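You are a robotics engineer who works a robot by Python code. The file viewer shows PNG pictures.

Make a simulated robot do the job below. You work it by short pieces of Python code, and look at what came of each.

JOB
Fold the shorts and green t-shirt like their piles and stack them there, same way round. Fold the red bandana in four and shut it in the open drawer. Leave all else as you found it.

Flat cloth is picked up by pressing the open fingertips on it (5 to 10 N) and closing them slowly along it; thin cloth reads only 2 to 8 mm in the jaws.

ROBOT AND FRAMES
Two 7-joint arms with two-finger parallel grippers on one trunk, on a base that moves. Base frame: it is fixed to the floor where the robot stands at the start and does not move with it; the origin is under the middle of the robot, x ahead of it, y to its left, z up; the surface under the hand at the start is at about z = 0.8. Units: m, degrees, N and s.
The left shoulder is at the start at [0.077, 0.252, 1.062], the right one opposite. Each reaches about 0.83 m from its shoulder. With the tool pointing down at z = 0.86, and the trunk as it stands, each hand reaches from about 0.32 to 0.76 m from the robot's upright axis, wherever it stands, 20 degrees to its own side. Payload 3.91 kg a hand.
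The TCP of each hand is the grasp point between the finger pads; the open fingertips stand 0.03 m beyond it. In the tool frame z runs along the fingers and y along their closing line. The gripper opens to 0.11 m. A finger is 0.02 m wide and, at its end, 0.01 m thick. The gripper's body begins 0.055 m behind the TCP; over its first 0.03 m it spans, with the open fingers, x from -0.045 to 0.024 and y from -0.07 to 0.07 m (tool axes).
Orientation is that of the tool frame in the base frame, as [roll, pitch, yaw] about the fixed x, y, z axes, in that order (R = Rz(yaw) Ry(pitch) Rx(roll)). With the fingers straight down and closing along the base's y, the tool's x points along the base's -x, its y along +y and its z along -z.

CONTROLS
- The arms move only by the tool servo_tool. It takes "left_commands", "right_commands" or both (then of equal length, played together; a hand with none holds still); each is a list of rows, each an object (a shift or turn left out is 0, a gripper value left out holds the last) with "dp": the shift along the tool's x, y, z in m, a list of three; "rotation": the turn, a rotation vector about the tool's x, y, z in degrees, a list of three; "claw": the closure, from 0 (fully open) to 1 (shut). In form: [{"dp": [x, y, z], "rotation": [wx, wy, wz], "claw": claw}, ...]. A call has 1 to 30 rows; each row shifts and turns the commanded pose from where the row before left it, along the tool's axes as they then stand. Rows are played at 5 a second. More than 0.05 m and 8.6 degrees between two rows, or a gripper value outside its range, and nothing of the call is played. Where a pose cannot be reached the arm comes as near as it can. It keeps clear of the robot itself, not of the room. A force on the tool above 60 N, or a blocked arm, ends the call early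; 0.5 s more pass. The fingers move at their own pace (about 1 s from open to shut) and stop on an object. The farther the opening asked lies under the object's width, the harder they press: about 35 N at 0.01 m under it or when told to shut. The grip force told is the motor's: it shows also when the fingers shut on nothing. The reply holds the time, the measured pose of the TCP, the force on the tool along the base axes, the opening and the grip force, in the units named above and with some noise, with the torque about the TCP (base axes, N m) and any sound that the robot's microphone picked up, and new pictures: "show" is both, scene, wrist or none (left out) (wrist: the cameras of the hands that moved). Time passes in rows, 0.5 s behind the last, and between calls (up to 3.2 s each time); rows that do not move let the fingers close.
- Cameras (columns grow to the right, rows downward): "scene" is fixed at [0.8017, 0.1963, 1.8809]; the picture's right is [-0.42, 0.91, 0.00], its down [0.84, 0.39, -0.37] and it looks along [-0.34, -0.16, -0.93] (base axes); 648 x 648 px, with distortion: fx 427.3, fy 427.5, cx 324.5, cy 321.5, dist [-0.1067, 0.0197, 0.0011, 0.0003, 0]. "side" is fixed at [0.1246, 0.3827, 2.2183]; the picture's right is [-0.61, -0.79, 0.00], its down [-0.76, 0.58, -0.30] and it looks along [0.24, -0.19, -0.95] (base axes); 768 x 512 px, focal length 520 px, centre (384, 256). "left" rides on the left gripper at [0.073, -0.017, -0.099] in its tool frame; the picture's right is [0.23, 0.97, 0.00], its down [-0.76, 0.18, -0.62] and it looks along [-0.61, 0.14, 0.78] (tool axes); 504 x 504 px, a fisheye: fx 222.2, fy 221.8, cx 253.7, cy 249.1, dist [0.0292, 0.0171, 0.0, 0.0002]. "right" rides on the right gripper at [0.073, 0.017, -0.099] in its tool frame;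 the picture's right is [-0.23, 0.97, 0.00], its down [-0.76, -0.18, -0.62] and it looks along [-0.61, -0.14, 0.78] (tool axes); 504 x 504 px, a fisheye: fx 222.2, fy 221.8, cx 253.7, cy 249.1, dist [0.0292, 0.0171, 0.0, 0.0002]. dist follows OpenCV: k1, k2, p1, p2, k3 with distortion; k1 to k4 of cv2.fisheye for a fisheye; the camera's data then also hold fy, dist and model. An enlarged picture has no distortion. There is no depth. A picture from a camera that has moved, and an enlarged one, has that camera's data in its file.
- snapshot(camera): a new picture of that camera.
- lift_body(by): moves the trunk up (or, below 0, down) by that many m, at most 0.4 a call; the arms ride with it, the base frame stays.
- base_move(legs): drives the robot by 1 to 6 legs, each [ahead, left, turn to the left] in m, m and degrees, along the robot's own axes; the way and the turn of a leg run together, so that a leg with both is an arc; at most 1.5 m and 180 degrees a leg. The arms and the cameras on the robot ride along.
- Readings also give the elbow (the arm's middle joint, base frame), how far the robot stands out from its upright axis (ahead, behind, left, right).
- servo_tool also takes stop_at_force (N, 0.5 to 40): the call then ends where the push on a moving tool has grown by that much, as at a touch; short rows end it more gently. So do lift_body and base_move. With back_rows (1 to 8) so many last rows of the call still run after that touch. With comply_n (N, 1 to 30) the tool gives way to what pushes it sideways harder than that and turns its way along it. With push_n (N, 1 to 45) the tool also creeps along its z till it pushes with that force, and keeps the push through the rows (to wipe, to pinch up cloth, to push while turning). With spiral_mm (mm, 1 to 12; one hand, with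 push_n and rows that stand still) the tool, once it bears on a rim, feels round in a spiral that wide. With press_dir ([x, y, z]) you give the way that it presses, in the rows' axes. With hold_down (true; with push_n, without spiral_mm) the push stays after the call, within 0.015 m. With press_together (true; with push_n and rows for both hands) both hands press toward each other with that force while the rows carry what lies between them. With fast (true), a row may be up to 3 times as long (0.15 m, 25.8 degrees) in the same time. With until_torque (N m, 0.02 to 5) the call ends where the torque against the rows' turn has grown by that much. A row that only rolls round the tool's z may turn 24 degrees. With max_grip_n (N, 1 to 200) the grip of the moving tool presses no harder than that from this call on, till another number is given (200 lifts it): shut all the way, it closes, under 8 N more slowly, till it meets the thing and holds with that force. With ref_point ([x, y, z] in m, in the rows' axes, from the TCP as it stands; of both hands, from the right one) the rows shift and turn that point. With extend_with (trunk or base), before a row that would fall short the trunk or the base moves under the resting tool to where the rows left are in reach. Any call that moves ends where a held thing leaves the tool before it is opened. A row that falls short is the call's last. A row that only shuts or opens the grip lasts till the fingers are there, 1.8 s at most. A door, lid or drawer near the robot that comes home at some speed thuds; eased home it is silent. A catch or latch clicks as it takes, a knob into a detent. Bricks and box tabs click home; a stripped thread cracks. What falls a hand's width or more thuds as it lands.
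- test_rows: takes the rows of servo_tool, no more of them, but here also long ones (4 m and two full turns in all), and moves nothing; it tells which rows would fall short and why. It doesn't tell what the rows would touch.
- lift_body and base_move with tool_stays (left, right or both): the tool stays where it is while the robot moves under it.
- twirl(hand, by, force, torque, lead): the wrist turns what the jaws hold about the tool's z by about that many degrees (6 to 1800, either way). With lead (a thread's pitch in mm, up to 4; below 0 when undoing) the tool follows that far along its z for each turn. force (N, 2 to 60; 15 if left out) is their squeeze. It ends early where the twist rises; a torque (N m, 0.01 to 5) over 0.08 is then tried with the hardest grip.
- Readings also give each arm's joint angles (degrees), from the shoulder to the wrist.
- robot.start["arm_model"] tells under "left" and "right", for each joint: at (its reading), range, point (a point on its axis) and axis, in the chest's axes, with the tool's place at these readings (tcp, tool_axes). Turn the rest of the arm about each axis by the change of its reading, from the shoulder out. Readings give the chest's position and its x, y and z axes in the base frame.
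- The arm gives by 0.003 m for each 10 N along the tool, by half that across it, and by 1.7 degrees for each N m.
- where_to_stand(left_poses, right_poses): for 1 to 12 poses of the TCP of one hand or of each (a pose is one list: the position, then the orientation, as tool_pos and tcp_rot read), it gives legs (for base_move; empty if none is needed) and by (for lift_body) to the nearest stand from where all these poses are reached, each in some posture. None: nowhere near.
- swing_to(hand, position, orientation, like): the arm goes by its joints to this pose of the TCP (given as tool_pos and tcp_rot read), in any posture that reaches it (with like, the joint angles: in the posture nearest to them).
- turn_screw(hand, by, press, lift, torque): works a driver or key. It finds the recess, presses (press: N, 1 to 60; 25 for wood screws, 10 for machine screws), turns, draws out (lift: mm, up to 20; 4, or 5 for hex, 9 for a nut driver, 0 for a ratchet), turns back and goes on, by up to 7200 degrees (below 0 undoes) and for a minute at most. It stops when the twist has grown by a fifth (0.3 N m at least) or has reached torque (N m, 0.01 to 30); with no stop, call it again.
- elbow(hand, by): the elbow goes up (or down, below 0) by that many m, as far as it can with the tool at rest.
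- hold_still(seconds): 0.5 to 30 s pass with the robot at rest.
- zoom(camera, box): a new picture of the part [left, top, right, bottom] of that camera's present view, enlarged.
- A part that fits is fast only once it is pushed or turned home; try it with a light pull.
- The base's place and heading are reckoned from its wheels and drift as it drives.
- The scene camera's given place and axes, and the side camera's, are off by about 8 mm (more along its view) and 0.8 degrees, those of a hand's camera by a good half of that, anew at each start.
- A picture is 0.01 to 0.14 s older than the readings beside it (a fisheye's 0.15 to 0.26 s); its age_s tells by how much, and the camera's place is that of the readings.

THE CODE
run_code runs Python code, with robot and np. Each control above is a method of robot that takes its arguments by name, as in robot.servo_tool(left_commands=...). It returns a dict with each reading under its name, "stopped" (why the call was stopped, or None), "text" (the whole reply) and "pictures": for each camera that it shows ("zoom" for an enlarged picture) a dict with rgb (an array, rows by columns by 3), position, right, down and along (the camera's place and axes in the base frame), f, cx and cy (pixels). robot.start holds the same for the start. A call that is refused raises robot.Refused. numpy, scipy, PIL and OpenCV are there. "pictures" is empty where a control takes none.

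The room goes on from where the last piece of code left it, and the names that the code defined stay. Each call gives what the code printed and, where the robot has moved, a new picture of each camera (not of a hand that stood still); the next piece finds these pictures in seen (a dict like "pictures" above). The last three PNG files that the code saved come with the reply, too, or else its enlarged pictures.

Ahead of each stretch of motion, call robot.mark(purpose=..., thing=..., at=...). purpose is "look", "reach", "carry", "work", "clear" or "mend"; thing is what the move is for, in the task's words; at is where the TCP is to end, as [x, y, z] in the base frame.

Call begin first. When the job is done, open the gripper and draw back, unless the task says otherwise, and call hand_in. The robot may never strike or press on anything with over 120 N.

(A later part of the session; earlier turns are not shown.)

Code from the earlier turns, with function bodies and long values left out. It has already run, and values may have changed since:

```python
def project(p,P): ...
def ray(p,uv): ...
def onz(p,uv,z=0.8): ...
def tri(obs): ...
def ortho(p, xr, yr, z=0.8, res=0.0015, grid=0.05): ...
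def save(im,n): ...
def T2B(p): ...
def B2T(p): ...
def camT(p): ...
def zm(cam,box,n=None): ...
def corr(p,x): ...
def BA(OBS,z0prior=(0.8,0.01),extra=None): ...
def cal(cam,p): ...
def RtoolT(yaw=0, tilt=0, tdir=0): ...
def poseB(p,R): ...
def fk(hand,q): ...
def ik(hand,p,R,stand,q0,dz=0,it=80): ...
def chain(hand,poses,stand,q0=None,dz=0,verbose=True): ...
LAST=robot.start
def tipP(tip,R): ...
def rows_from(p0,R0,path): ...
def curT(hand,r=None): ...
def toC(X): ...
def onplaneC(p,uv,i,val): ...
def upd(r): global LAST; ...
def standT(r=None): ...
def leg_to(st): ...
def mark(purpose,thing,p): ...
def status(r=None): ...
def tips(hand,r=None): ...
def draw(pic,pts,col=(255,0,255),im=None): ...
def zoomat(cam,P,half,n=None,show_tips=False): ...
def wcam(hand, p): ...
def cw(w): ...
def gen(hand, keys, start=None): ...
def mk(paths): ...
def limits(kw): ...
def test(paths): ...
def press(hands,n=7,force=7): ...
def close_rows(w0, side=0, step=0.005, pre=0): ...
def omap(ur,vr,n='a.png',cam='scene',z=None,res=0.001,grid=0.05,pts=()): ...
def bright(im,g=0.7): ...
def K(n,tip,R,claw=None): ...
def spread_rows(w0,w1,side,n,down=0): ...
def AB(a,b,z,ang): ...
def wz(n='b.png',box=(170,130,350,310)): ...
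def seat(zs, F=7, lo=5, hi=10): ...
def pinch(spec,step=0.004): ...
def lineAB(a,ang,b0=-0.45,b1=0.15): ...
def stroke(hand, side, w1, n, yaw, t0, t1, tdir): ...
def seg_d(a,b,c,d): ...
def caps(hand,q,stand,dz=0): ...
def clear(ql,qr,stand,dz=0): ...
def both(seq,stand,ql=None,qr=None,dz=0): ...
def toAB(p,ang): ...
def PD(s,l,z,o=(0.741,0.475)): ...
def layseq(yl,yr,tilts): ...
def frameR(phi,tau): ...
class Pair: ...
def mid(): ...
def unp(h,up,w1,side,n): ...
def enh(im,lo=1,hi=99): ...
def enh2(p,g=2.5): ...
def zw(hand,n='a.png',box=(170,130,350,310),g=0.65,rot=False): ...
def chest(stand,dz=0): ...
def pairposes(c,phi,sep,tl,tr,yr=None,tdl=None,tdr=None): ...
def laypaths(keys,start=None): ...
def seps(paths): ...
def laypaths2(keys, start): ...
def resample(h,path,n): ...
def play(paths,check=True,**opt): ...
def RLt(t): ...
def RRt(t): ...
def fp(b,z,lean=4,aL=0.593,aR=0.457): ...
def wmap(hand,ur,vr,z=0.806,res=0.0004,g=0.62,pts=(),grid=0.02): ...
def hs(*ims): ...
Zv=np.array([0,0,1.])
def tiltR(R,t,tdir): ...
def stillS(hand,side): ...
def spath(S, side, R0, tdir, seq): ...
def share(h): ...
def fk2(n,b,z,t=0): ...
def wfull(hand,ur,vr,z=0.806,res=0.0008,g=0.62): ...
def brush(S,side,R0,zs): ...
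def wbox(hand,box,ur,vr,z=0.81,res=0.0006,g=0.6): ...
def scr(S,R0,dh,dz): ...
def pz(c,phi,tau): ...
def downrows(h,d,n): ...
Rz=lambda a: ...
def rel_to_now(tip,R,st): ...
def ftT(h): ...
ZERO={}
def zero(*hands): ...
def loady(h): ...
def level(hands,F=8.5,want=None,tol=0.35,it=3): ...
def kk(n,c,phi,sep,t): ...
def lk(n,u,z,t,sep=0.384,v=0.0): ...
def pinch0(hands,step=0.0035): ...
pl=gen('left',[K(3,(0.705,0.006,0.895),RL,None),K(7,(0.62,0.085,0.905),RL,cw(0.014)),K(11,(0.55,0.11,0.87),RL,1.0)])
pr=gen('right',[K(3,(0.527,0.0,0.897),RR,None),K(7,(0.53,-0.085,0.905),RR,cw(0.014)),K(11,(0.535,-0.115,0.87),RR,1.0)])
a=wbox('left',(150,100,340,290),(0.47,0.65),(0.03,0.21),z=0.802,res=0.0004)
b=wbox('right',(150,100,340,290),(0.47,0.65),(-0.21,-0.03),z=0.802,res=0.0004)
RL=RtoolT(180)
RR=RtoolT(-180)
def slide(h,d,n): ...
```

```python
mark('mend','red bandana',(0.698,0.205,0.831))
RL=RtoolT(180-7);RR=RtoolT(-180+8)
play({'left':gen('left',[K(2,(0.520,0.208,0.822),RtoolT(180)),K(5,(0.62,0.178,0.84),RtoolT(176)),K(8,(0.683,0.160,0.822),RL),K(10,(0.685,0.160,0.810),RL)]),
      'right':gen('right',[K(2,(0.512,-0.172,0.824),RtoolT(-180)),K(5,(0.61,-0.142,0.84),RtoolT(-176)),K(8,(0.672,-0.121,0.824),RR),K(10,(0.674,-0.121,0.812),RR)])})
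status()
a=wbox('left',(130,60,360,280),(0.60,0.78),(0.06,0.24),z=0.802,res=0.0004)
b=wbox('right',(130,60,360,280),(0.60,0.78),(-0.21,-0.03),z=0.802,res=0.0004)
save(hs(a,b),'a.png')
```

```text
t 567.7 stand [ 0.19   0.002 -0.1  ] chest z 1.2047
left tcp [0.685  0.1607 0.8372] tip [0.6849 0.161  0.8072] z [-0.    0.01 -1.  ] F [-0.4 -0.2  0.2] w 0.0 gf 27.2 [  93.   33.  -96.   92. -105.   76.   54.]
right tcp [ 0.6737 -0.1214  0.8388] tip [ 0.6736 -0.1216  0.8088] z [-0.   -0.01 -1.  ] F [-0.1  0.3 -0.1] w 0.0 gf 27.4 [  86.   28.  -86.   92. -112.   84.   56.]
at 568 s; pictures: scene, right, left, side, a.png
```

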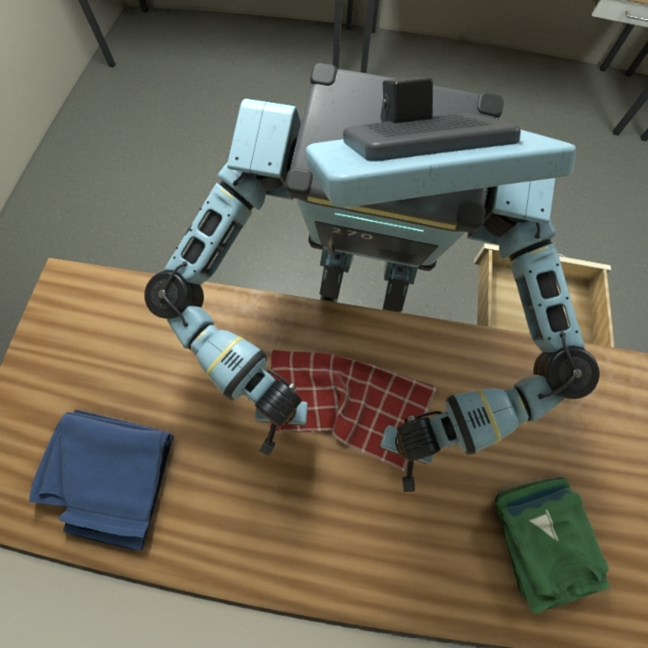

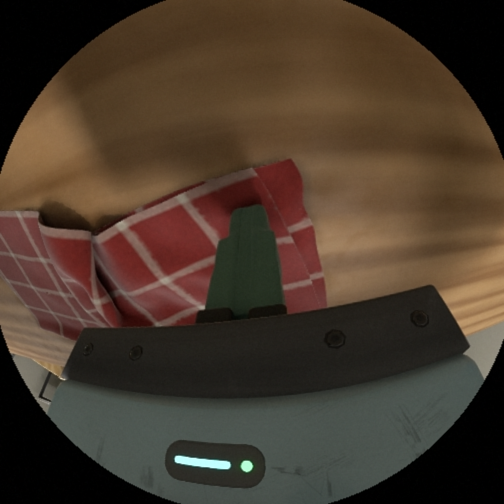

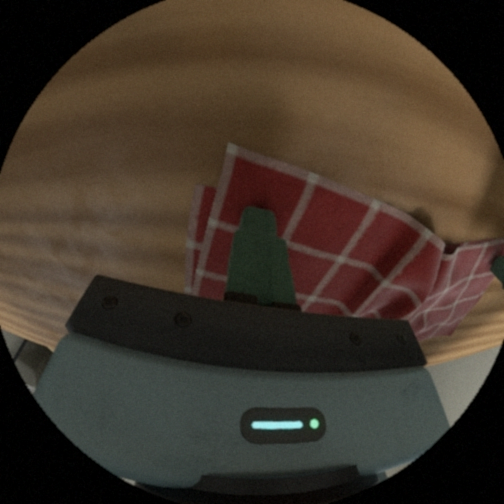

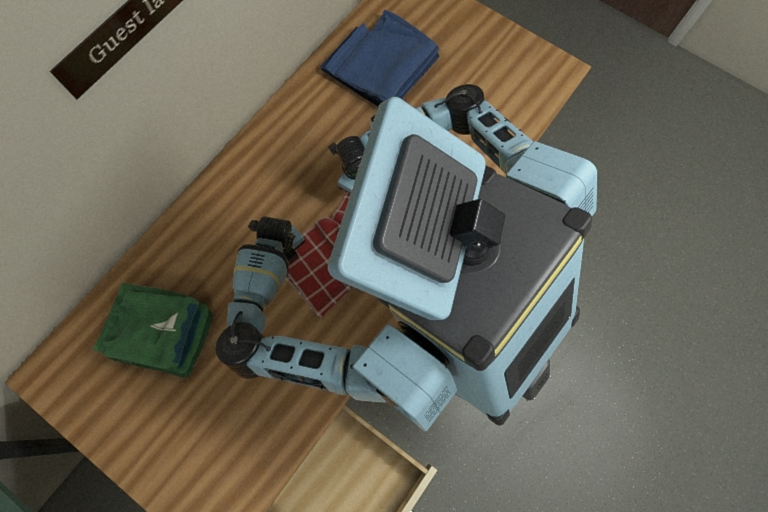

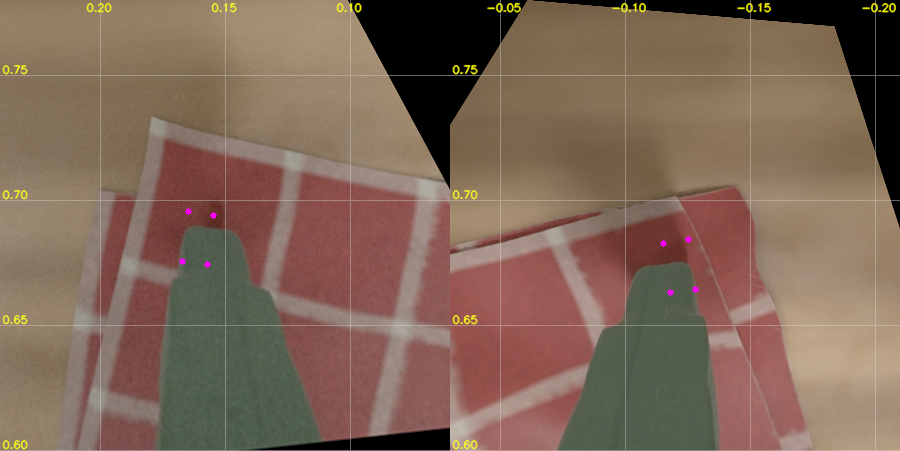

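```python
zero('left','right')
def mv(h,d,n=1): return [{'dp':[float(a) for a in curT(h)[1].T@(np.array(d)/n)]} for _ in range(n)]
upd(robot.servo_tool(left_commands=mv('left',(-0.003,0,-0.0075),2),right_commands=mv('right',(0,0.006,-0.0070),2)))
print(loady('left')[0],loady('right')[0])
def slide2(h,d,ang,n):
    s=np.diff(0.5-0.5*np.cos(np.linspace(0,np.pi,n+1)));s=0.6*s+0.4/n;R=curT(h)[1];rows=[]
    for k in s:
        rv=R.T@np.array([0,0,ang*k]);rows.append({'dp':[float(a) for a in R.T@(np.array(d)*k)],'rotation':[float(a) for a in rv]})
        R=Rz(ang*k)@R
    return rows
upd(robot.servo_tool(left_commands=slide2('left',(0.004,0.046,0),13,9),right_commands=slide2('right',(0.009,-0.056,0),-16,9),push_n=4))
status()
p,im=omap((0.40,0.85),(-0.28,0.28),n='a.png',z=0.80,res=0.0007)
a=wbox('left',(130,60,400,300),(0.58,0.78),(0.06,0.26),z=0.802,res=0.0004)
b=wbox('right',(100,60,360,300),(0.58,0.78),(-0.25,-0.05),z=0.802,res=0.0004)
save(hs(a,b),'b.png')
```

```text
0.6006711086599882 2.993002217984068
t 570.8 stand [ 0.19   0.002 -0.1  ] chest z 1.2047
left tcp [0.6858 0.206  0.8302] tip [0.6857 0.2061 0.8002] z [-0.  0. -1.] F [ 0.1 -1.9  3.2] w 0.0 gf 27.1 [  92.   39.  -95.   92. -105.   75.   62.]
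right tcp [ 0.6828 -0.1702  0.8328] tip [ 0.6826 -0.1701  0.8028] z [-0.  0. -1.] F [-1.2  1.6  3.6] w 0.0 gf 27.5 [  84.   34.  -83.   92. -112.   83.   66.]
at 571 s; pictures: scene, right, left, side, a.png, b.png
```

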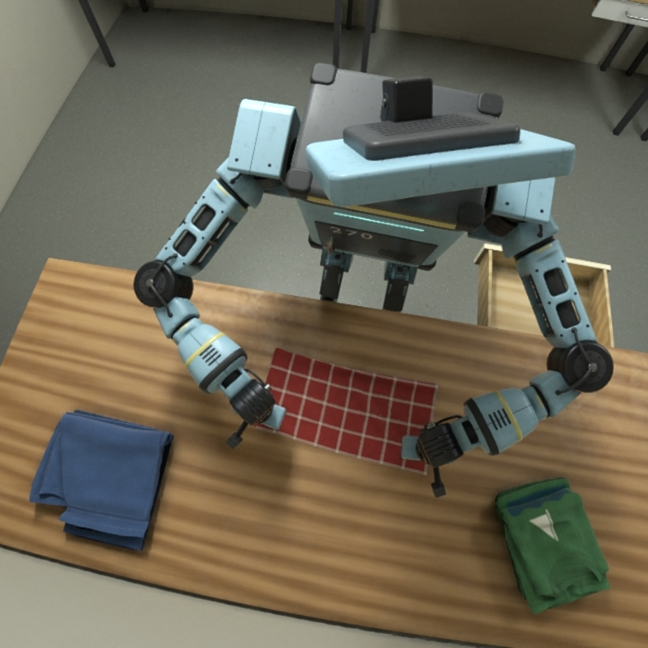

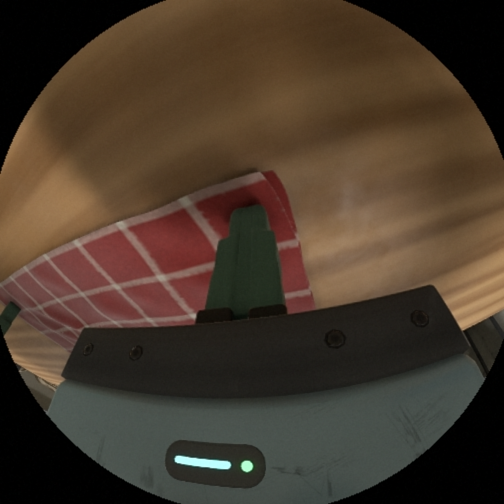

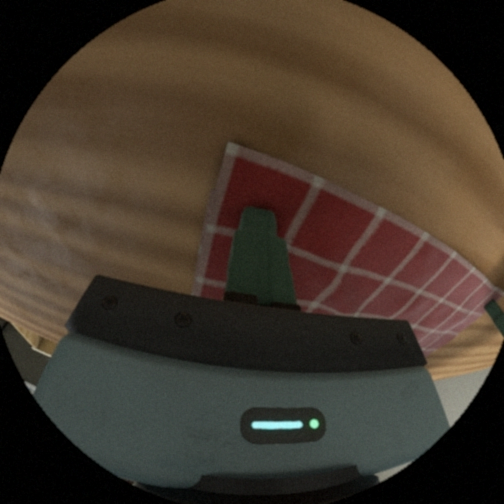

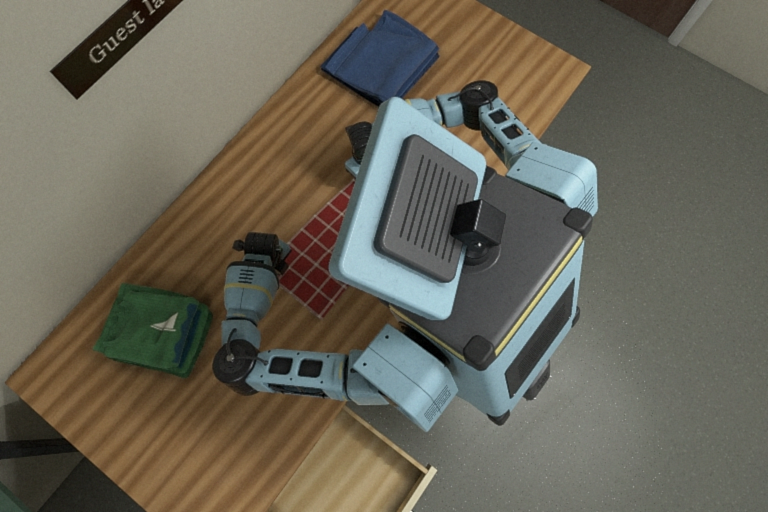

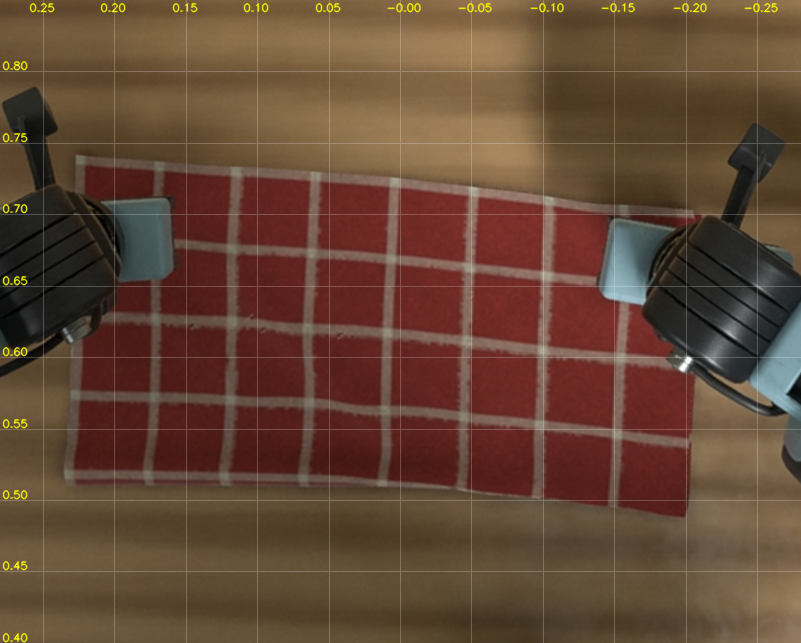

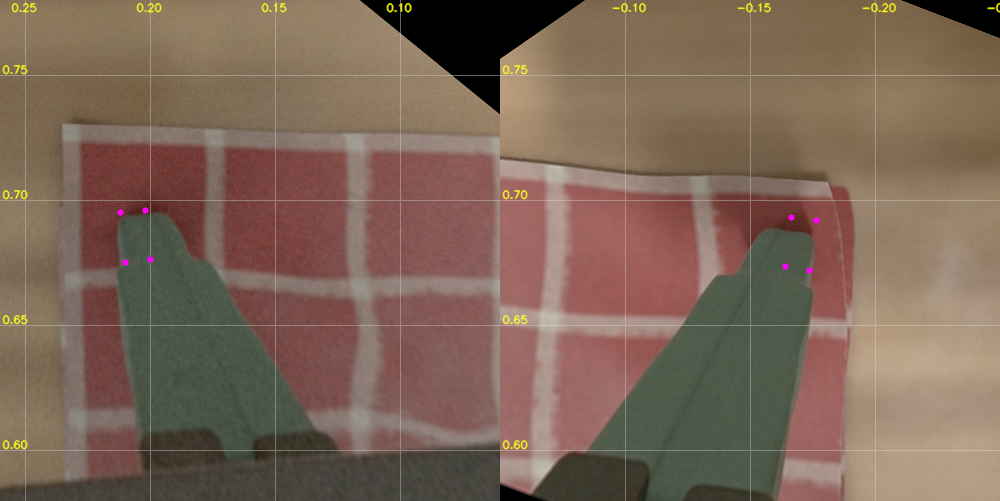

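```python
mark('reach','red bandana',(0.678,0.019,0.831))
RL=RtoolT(178);RR=RtoolT(-182)
play({'left':gen('left',[K(2,(0.686,0.203,0.822),RtoolT(186)),K(7,(0.682,0.08,0.85),RtoolT(180),cw(0.07)),K(11,(0.678,0.019,0.825),RL,cw(0.08))]),
      'right':gen('right',[K(2,(0.680,-0.168,0.824),RtoolT(-188)),K(7,(0.56,-0.06,0.85),RtoolT(-184),cw(0.07)),K(11,(0.527,0.030,0.827),RR,cw(0.08))])})
status()
a=wbox('left',(130,80,380,300),(0.60,0.76),(-0.07,0.11),z=0.802,res=0.0004)
b=wbox('right',(130,80,380,300),(0.45,0.61),(-0.06,0.12),z=0.802,res=0.0004)
save(hs(a,b),'b.png')
```

```text
t 573.6 stand [ 0.19   0.002 -0.1  ] chest z 1.2038
left tcp [0.6787 0.0196 0.8531] tip [0.6787 0.0199 0.8231] z [-0.    0.01 -1.  ] F [ 0.2 -0.4  0.2] w 0.0805 gf 0.1 [  94.   13.  -94.   82. -105.   81.   69.]
right tcp [0.5282 0.0297 0.8546] tip [0.528  0.0295 0.8246] z [-0.01 -0.01 -1.  ] F [-0.1  0.5 -0.2] w 0.0804 gf 0.1 [  81.    9.  -89.  106. -118.   94.   97.]
at 574 s; pictures: scene, right, left, side, b.png
```

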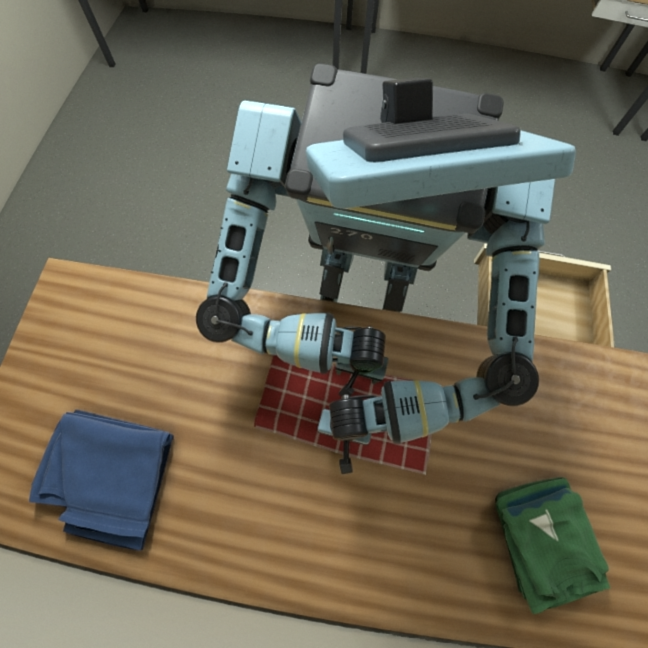

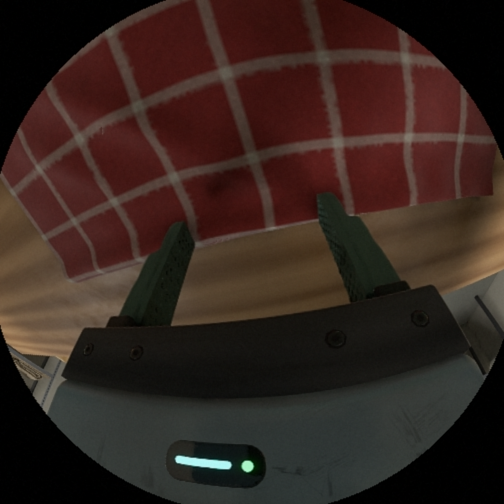

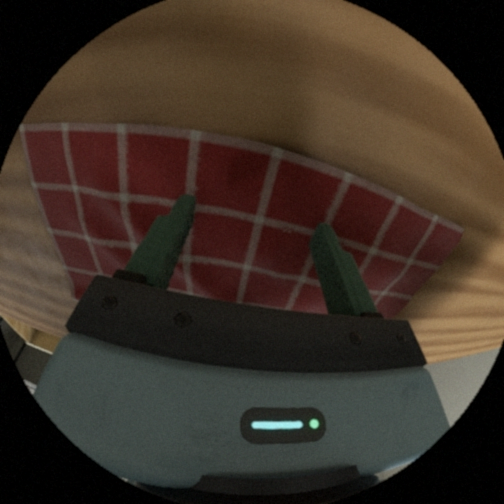

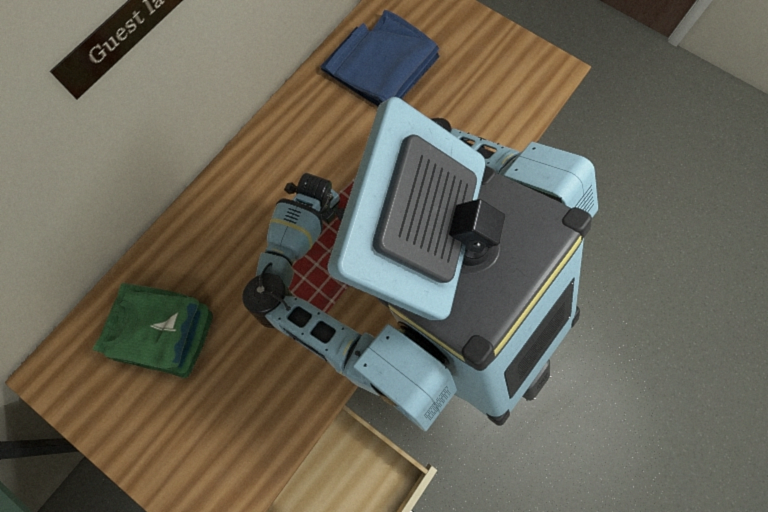

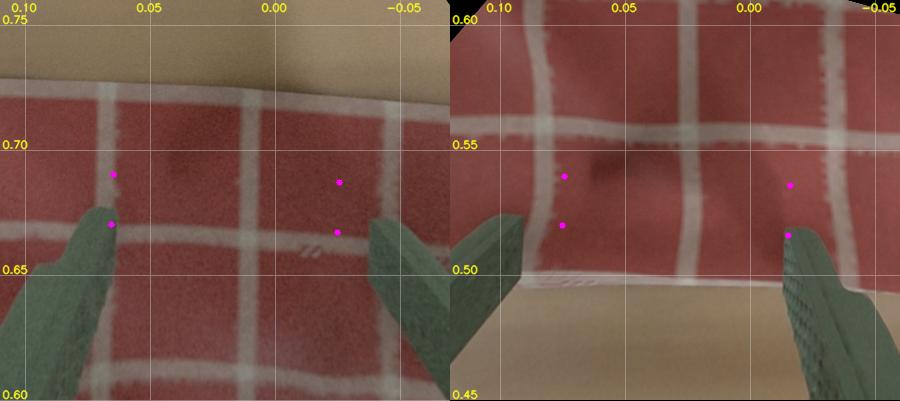

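```python
play({'left':gen('left',[K(3,(0.688,0.0135,0.809),RtoolT(178.5))]),'right':gen('right',[K(3,(0.521,0.0275,0.811),RtoolT(-181))])})
zero('left','right')
seat({'left':0.8003,'right':0.8025},F=8.5,lo=5,hi=12)
level(['left','right'],F=9,tol=0.3,it=4)
status()
```

```text
F {'left': 7.3, 'right': 15.8}
F {'left': 7.3, 'right': 7.5}
{'left': array([ 7.3 , -0.38]), 'right': array([  0.8 , -10.69])}
{'left': array([ 5.5 , -0.58]), 'right': array([ 8.6 , -1.15])}
{'left': array([ 9.2 , -0.48]), 'right': array([7.77, 0.66])}
{'left': array([ 9., -0.]), 'right': array([ 7.92, -1.52])}
{'left': array([7.7, 0.4]), 'right': array([10.82, -0.74])}
t 578.4 stand [ 0.19   0.002 -0.1  ] chest z 1.204
left tcp [0.688  0.0127 0.8304] tip [0.6881 0.0128 0.8004] z [ 0.  0. -1.] F [-0.5  1.6  7.8] w 0.0794 gf 0.1 [  92.   10.  -95.   76. -106.   78.   67.]
right tcp [0.5209 0.0276 0.8328] tip [0.521  0.0281 0.8028] z [ 0.    0.01 -1.  ] F [-0.8 -1.4 17.5] w 0.08 gf 0.0 [  79.   10.  -91.  106. -121.   91.   96.]
at 578 s; pictures: scene, right, left, side
```

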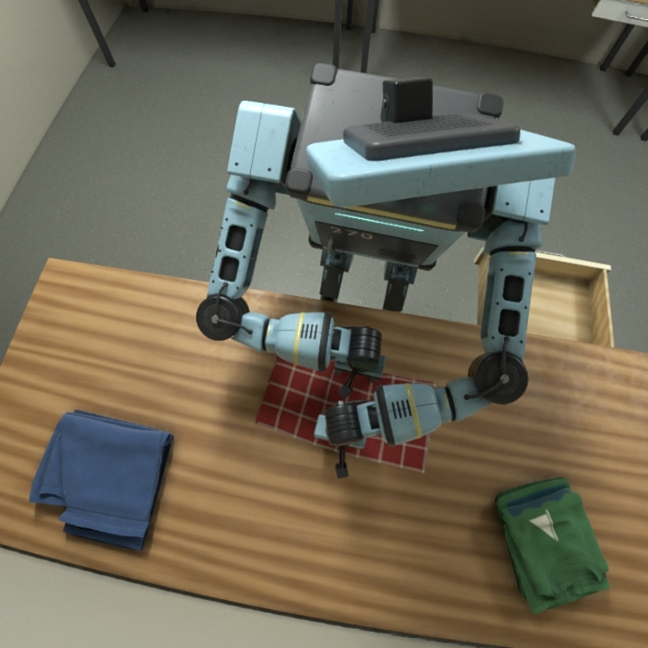

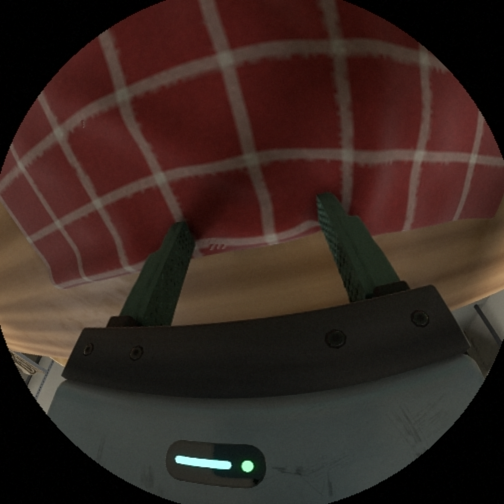

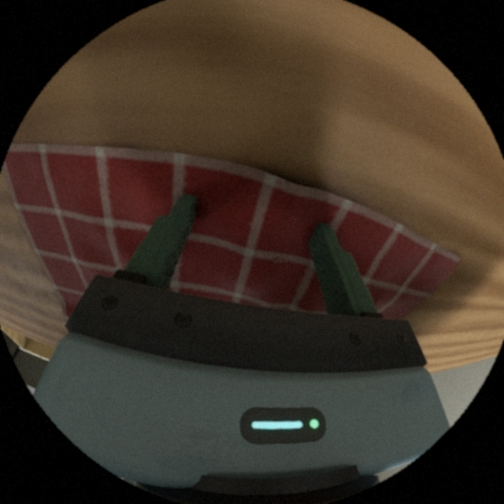

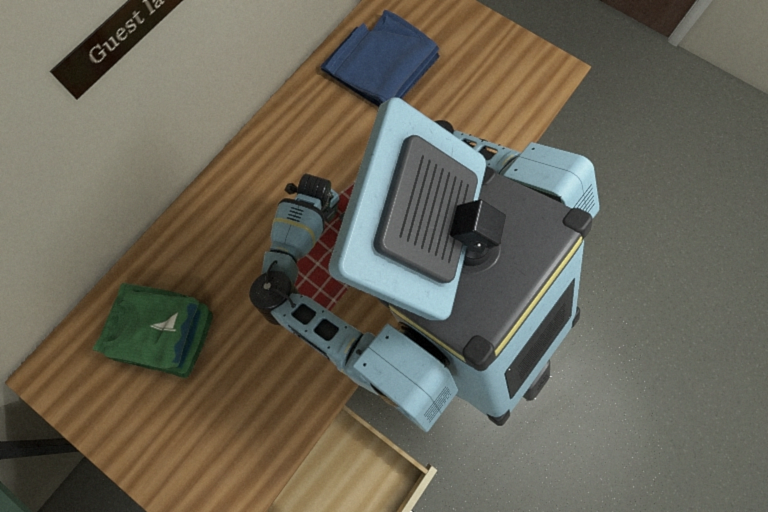

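```python
print(ZERO);print(ftT('right'),ftT('left'))
```

```text
{'right': (array([ 0.462 , -0.1326, -6.7014]), array([-0.3537, -0.0702, -0.0006])), 'left': (array([ 0.0735,  0.1208, -0.1   ]), array([ 0.0315, -0.0026,  0.02  ]))}
(array([ -0.7268,   1.2044, -17.5212]), array([-0.0335, -0.0703,  0.0209])) (array([-0.521 , -1.6034, -7.7954]), array([-0.0557,  0.0582, -0.0003]))
at 578 s; pictures: none, as the robot has not moved
```

```python
ZERO['right']=(np.zeros(3),np.zeros(3))
upd(robot.servo_tool(right_commands=[{'dp':[0,0,-0.0022]}],left_commands=[{'dp':[0,-0.00005,0.0006],'rotation':[-0.1,0,0]}]))
st={h:loady(h) for h in('left','right')};print(st)
if all(abs(y)<0.5 and 7<N<13 for N,y in st.values()):
    mark('work','red bandana',curT('left')[0])
    pinch0(['left','right'])
    status()
    a=zm('left',(150,110,370,300));b=zm('right',(140,110,360,300));save(hs(bright(a['rgb'],0.6),bright(b['rgb'],0.7)),'b.png')
    p,im=omap((0.40,0.85),(-0.28,0.28),n='a.png',z=0.80,res=0.0007)
```

```text
{'left': (np.float64(10.699497787706877), np.float64(0.12491482437253623)), 'right': (np.float64(11.203169119569942), np.float64(-0.12063949441295227))}
t 589.6 stand [ 0.19   0.002 -0.1  ] chest z 1.204
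left tcp [0.6874 0.0122 0.8302] tip [0.6875 0.0124 0.8002] z [ 0.    0.01 -1.  ] F [-1.4  1.  10.6] w 0.0049 gf 4.2 [  92.   10.  -95.   76. -106.   78.   67.]
right tcp [0.5216 0.0261 0.8329] tip [0.5217 0.0264 0.8029] z [ 0.01  0.01 -1.  ] F [ 1.  -1.3 12.2] w 0.0074 gf 6.1 [  79.   10.  -91.  106. -121.   92.   96.]
at 590 s; pictures: scene, right, left, side, b.png, a.png
```

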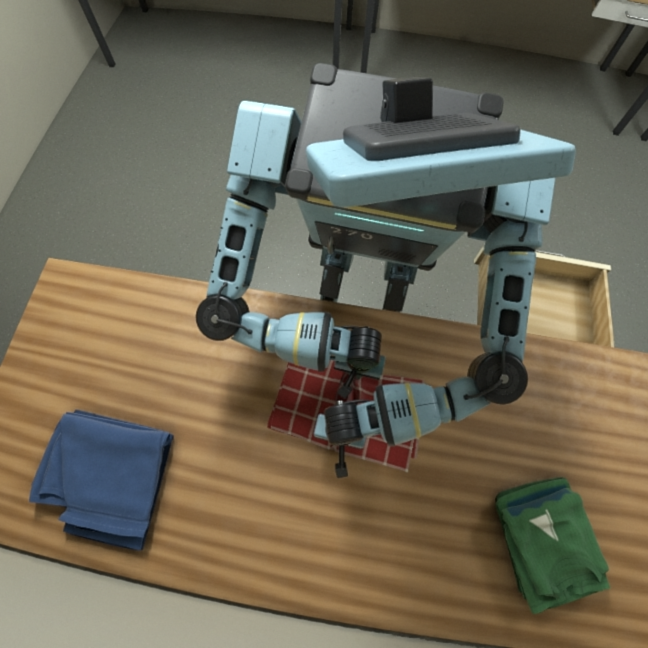

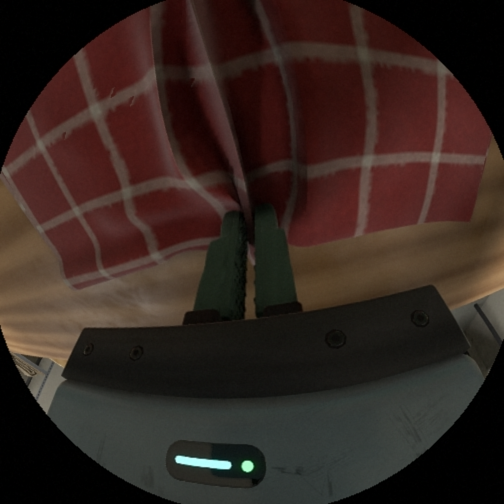

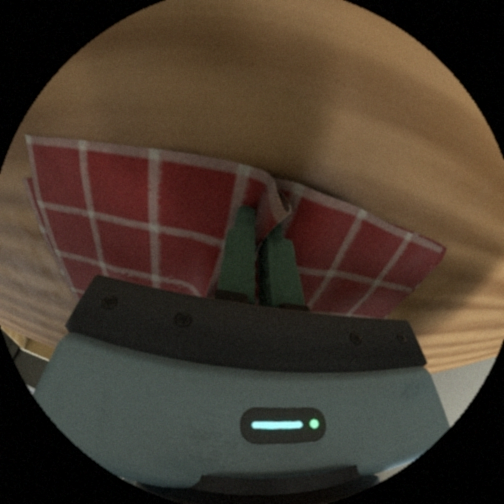

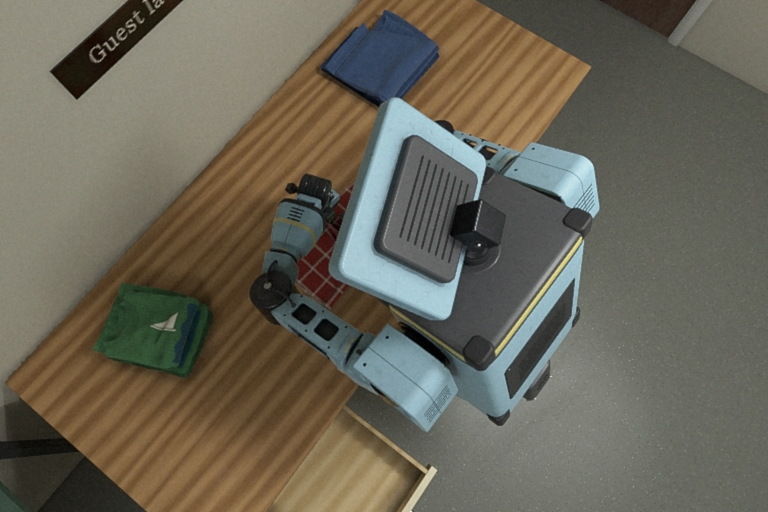

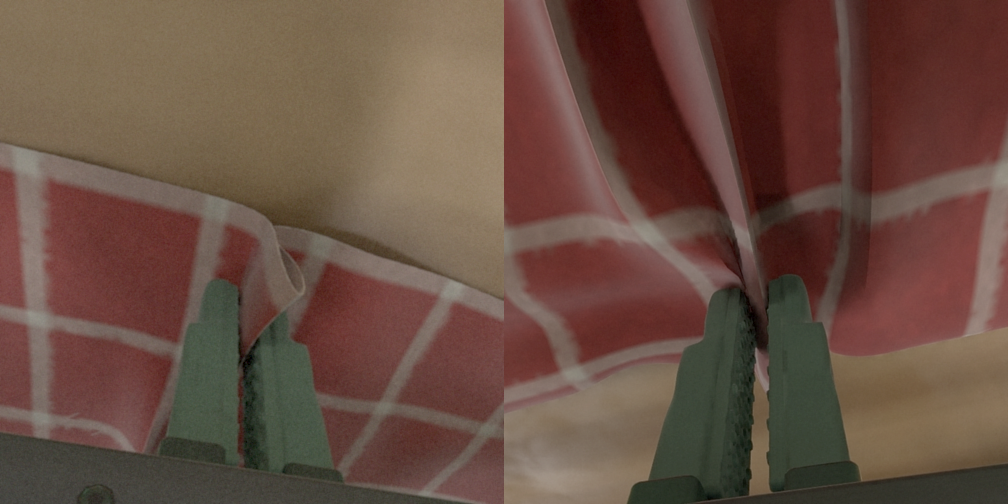

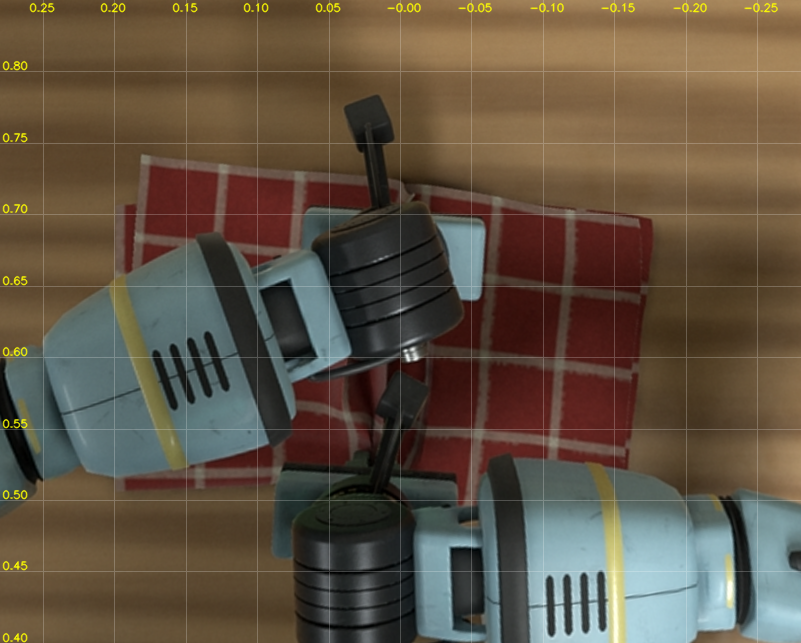

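```python
upd(robot.servo_tool(left_commands=[{'claw':1.0}]*2,right_commands=[{'claw':1.0}]*2))
status()
a=zm('left',(200,150,330,280));b=zm('right',(190,140,320,270));save(hs(bright(a['rgb'],0.55),bright(b['rgb'],0.6)),'b.png')
a=zm('right',(90,0,400,290));save(bright(a['rgb'],0.55),'c.png')
```

```text
t 590.1 stand [ 0.19   0.002 -0.1  ] chest z 1.204
left tcp [0.6874 0.0122 0.8302] tip [0.6875 0.0124 0.8002] z [ 0.    0.01 -1.  ] F [-1.6  1.1 10.5] w 0.0049 gf 4.1 [  92.   10.  -95.   76. -106.   78.   67.]
right tcp [0.5216 0.0261 0.8329] tip [0.5217 0.0264 0.8029] z [ 0.01  0.01 -1.  ] F [ 0.8 -1.5 12.4] w 0.0074 gf 5.8 [  79.   10.  -91.  106. -121.   92.   96.]
at 590 s; pictures: scene, side, b.png, c.png
```

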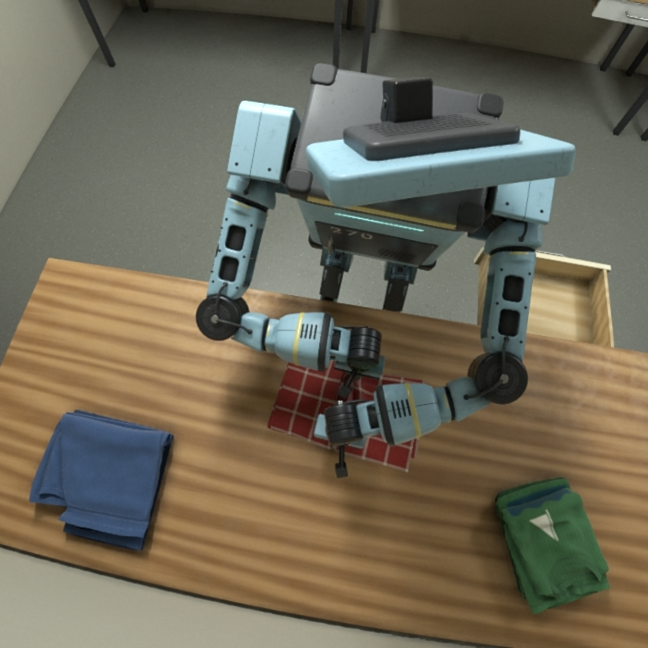

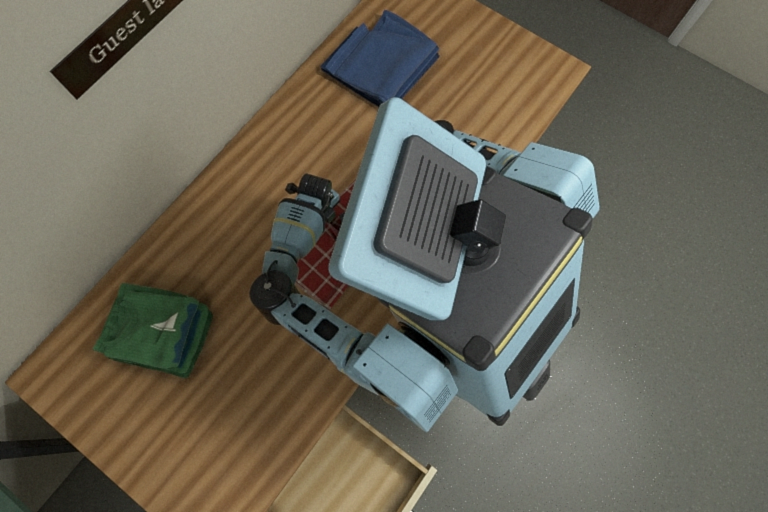

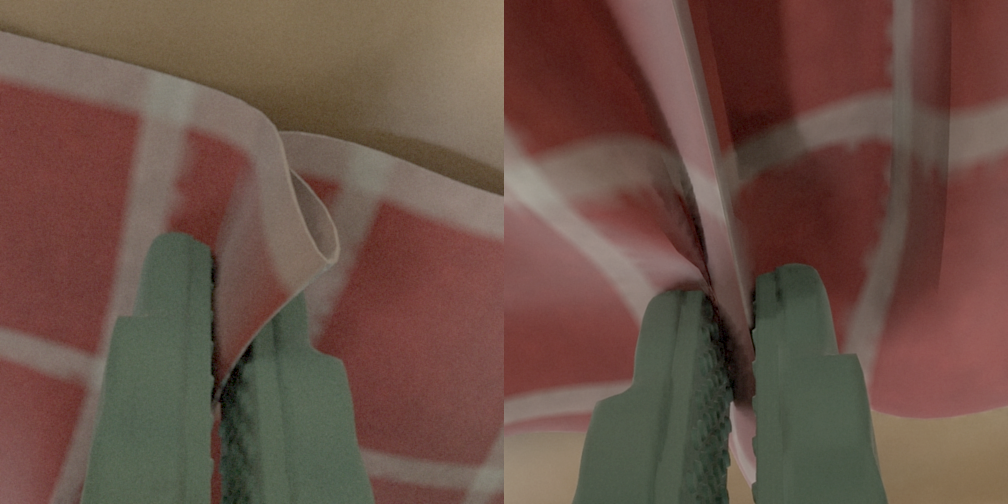

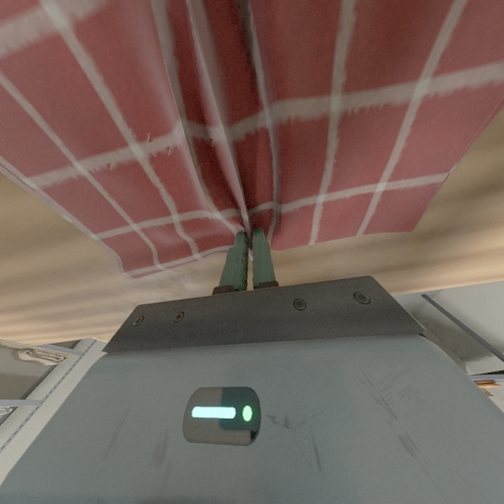

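```python
print(LAST['text'])
r=upd(robot.hold_still(seconds=0.8));status()
```

```text
t: 590.1
left_tool_pos: [0.6598, 0.1932, 0.8302]
left_tcp_rot: [-179.7, -0.2, 13.8]
left_contact_force: [-1.8, 0.6, 10.5]
left_mean force: [-1.67, 0.65, 10.6]
left_ft_torque: [0.05, 0.0, -0.05]
left_grip_width: 0.0049
left_finger_force: 4.1
left_joint angles: [91.8, 10.0, -94.9, 76.2, -106.0, 78.5, 67.1]
left_elbow: [0.4589, 0.4151, 1.0911]
right_tool_pos: [0.4962, 0.1628, 0.8329]
right_tcp_rot: [-179.5, -0.3, 14.3]
right_contact_force: [1.2, -1.2, 12.4]
right_mean force: [1.17, -1.11, 12.25]
right_ft_torque: [-0.16, -0.02, 0.03]
right_grip_width: 0.0074
right_finger_force: 5.8
right_joint angles: [79.4, 10.4, -90.9, 105.7, -120.9, 91.5, 96.0]
right_elbow: [0.579, -0.1361, 1.027]
left joints allow a turn about the tool's z of: [240.0, -110.0]
right joints allow a turn about the tool's z of: [100.0, -280.0]
trunk travel left (down, up): [-0.454, 0.06]
robot x, y, heading: [0.1829, 0.0523, 15.2]
stands out: [0.6, 0.28, 0.35, 0.34]
chest position: [0.2092, 0.0554, 1.204]
chest axes: [[0.9069, 0.2484, -0.3404], [-0.2642, 0.9645, 0.0001], [0.3283, 0.0898, 0.9403]]
t 590.9 stand [ 0.19   0.002 -0.1  ] chest z 1.204
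left tcp [0.6874 0.0122 0.8302] tip [0.6875 0.0124 0.8002] z [ 0.    0.01 -1.  ] F [-1.4  1.  10.5] w 0.0049 gf 4.0 [  92.   10.  -95.   76. -106.   78.   67.]
right tcp [0.5216 0.0261 0.8329] tip [0.5217 0.0264 0.8029] z [ 0.01  0.01 -1.  ] F [ 0.8 -1.4 12.4] w 0.0074 gf 5.7 [  79.   10.  -91.  106. -121.   92.   96.]
at 591 s; pictures: scene, side
```

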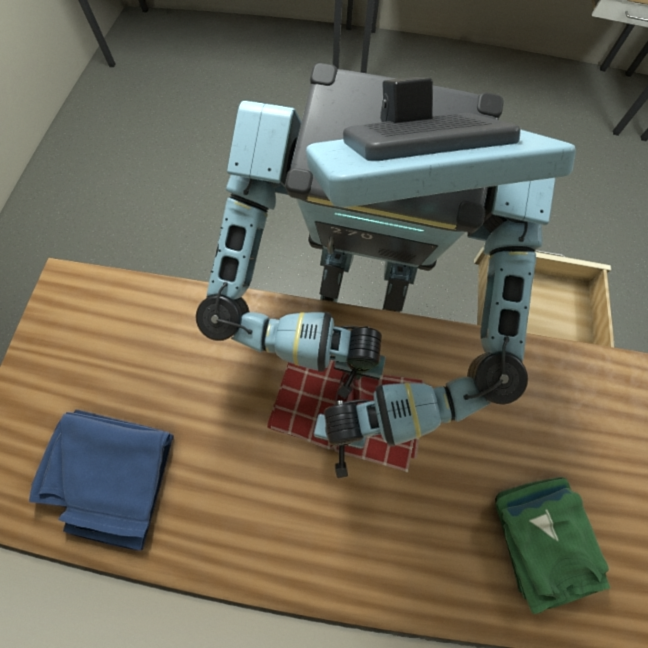

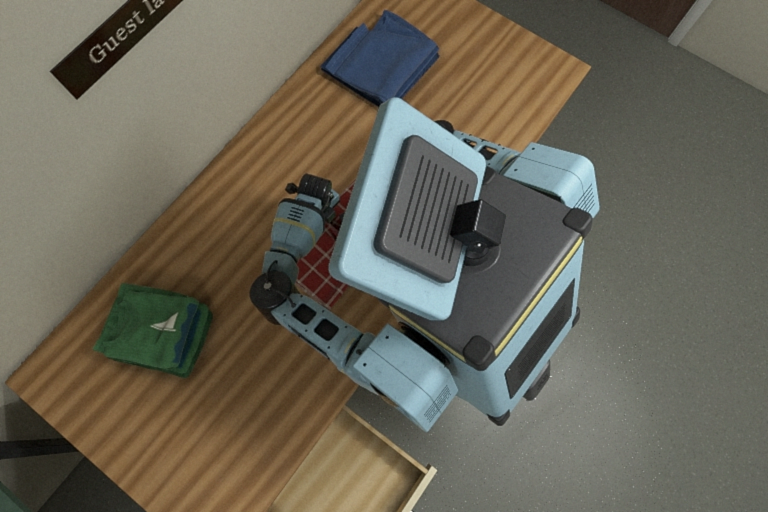

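```python
upd(robot.servo_tool(left_commands=[{'dp':[0,0,-0.0012],'claw':1.0}]*2+[{'dp':[0,0,0],'claw':1.0}],right_commands=[{'dp':[0,0,-0.0015],'claw':1.0}]*2+[{'dp':[0,0,0],'claw':1.0}]))
status()
```

```text
t 592.0 stand [ 0.19   0.002 -0.1  ] chest z 1.2036
left tcp [0.6877 0.0128 0.8307] tip [0.6877 0.013  0.8007] z [ 0.    0.01 -1.  ] F [-3.   0.2  3.9] w 0.0028 gf 34.4 [  92.   10.  -95.   76. -106.   79.   67.]
right tcp [0.5215 0.026  0.8331] tip [0.5218 0.0263 0.8031] z [ 0.01  0.01 -1.  ] F [1.8 0.4 4.3] w 0.007 gf 3.7 [  79.   10.  -91.  106. -121.   92.   96.]
at 592 s; pictures: scene, side
```

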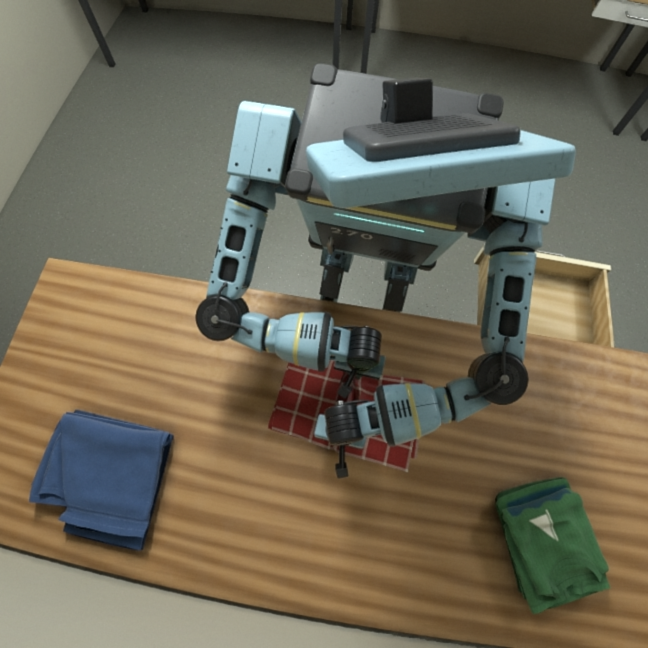

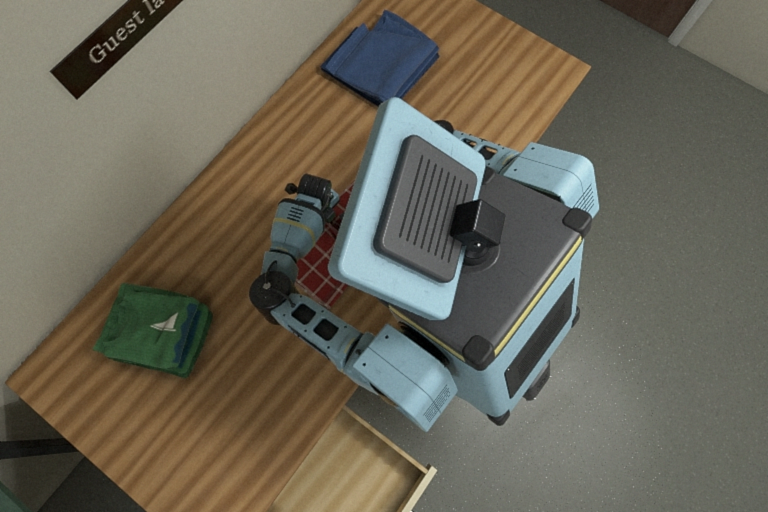

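```python
mark('work','red bandana',curT('left')[0]+0.03*Zv)
rows=lambda a:[{'dp':[0,0,-d],'claw':1.0} for d in a]
upd(robot.servo_tool(left_commands=rows([0.0007,0.0007,0.0006,0.004,0.008,0.010,0.008]),right_commands=rows([0.0009,0.0007,0.0006,0.004,0.008,0.010,0.008])))
status()
a=zm('left',(170,120,360,300));b=zm('right',(160,110,350,300));save(hs(bright(a['rgb'],0.55),bright(b['rgb'],0.6)),'b.png')
p,im=omap((0.40,0.85),(-0.28,0.28),n='a.png',z=0.80,res=0.0007)
```

```text
t 593.9 stand [ 0.19   0.002 -0.1  ] chest z 1.2036
left tcp [0.6872 0.0131 0.8602] tip [0.6872 0.0133 0.8302] z [-0.    0.01 -1.  ] F [-2.2 -0.5  0.2] w 0.0028 gf 34.5 [  94.   11.  -93.   79. -104.   81.   68.]
right tcp [0.5216 0.0258 0.864 ] tip [0.5218 0.026  0.834 ] z [ 0.01  0.01 -1.  ] F [ 2.1  0.7 -0.5] w 0.0036 gf 35.4 [  82.   10.  -88.  109. -118.   95.   98.]
at 594 s; pictures: scene, right, left, side, b.png, a.png
```

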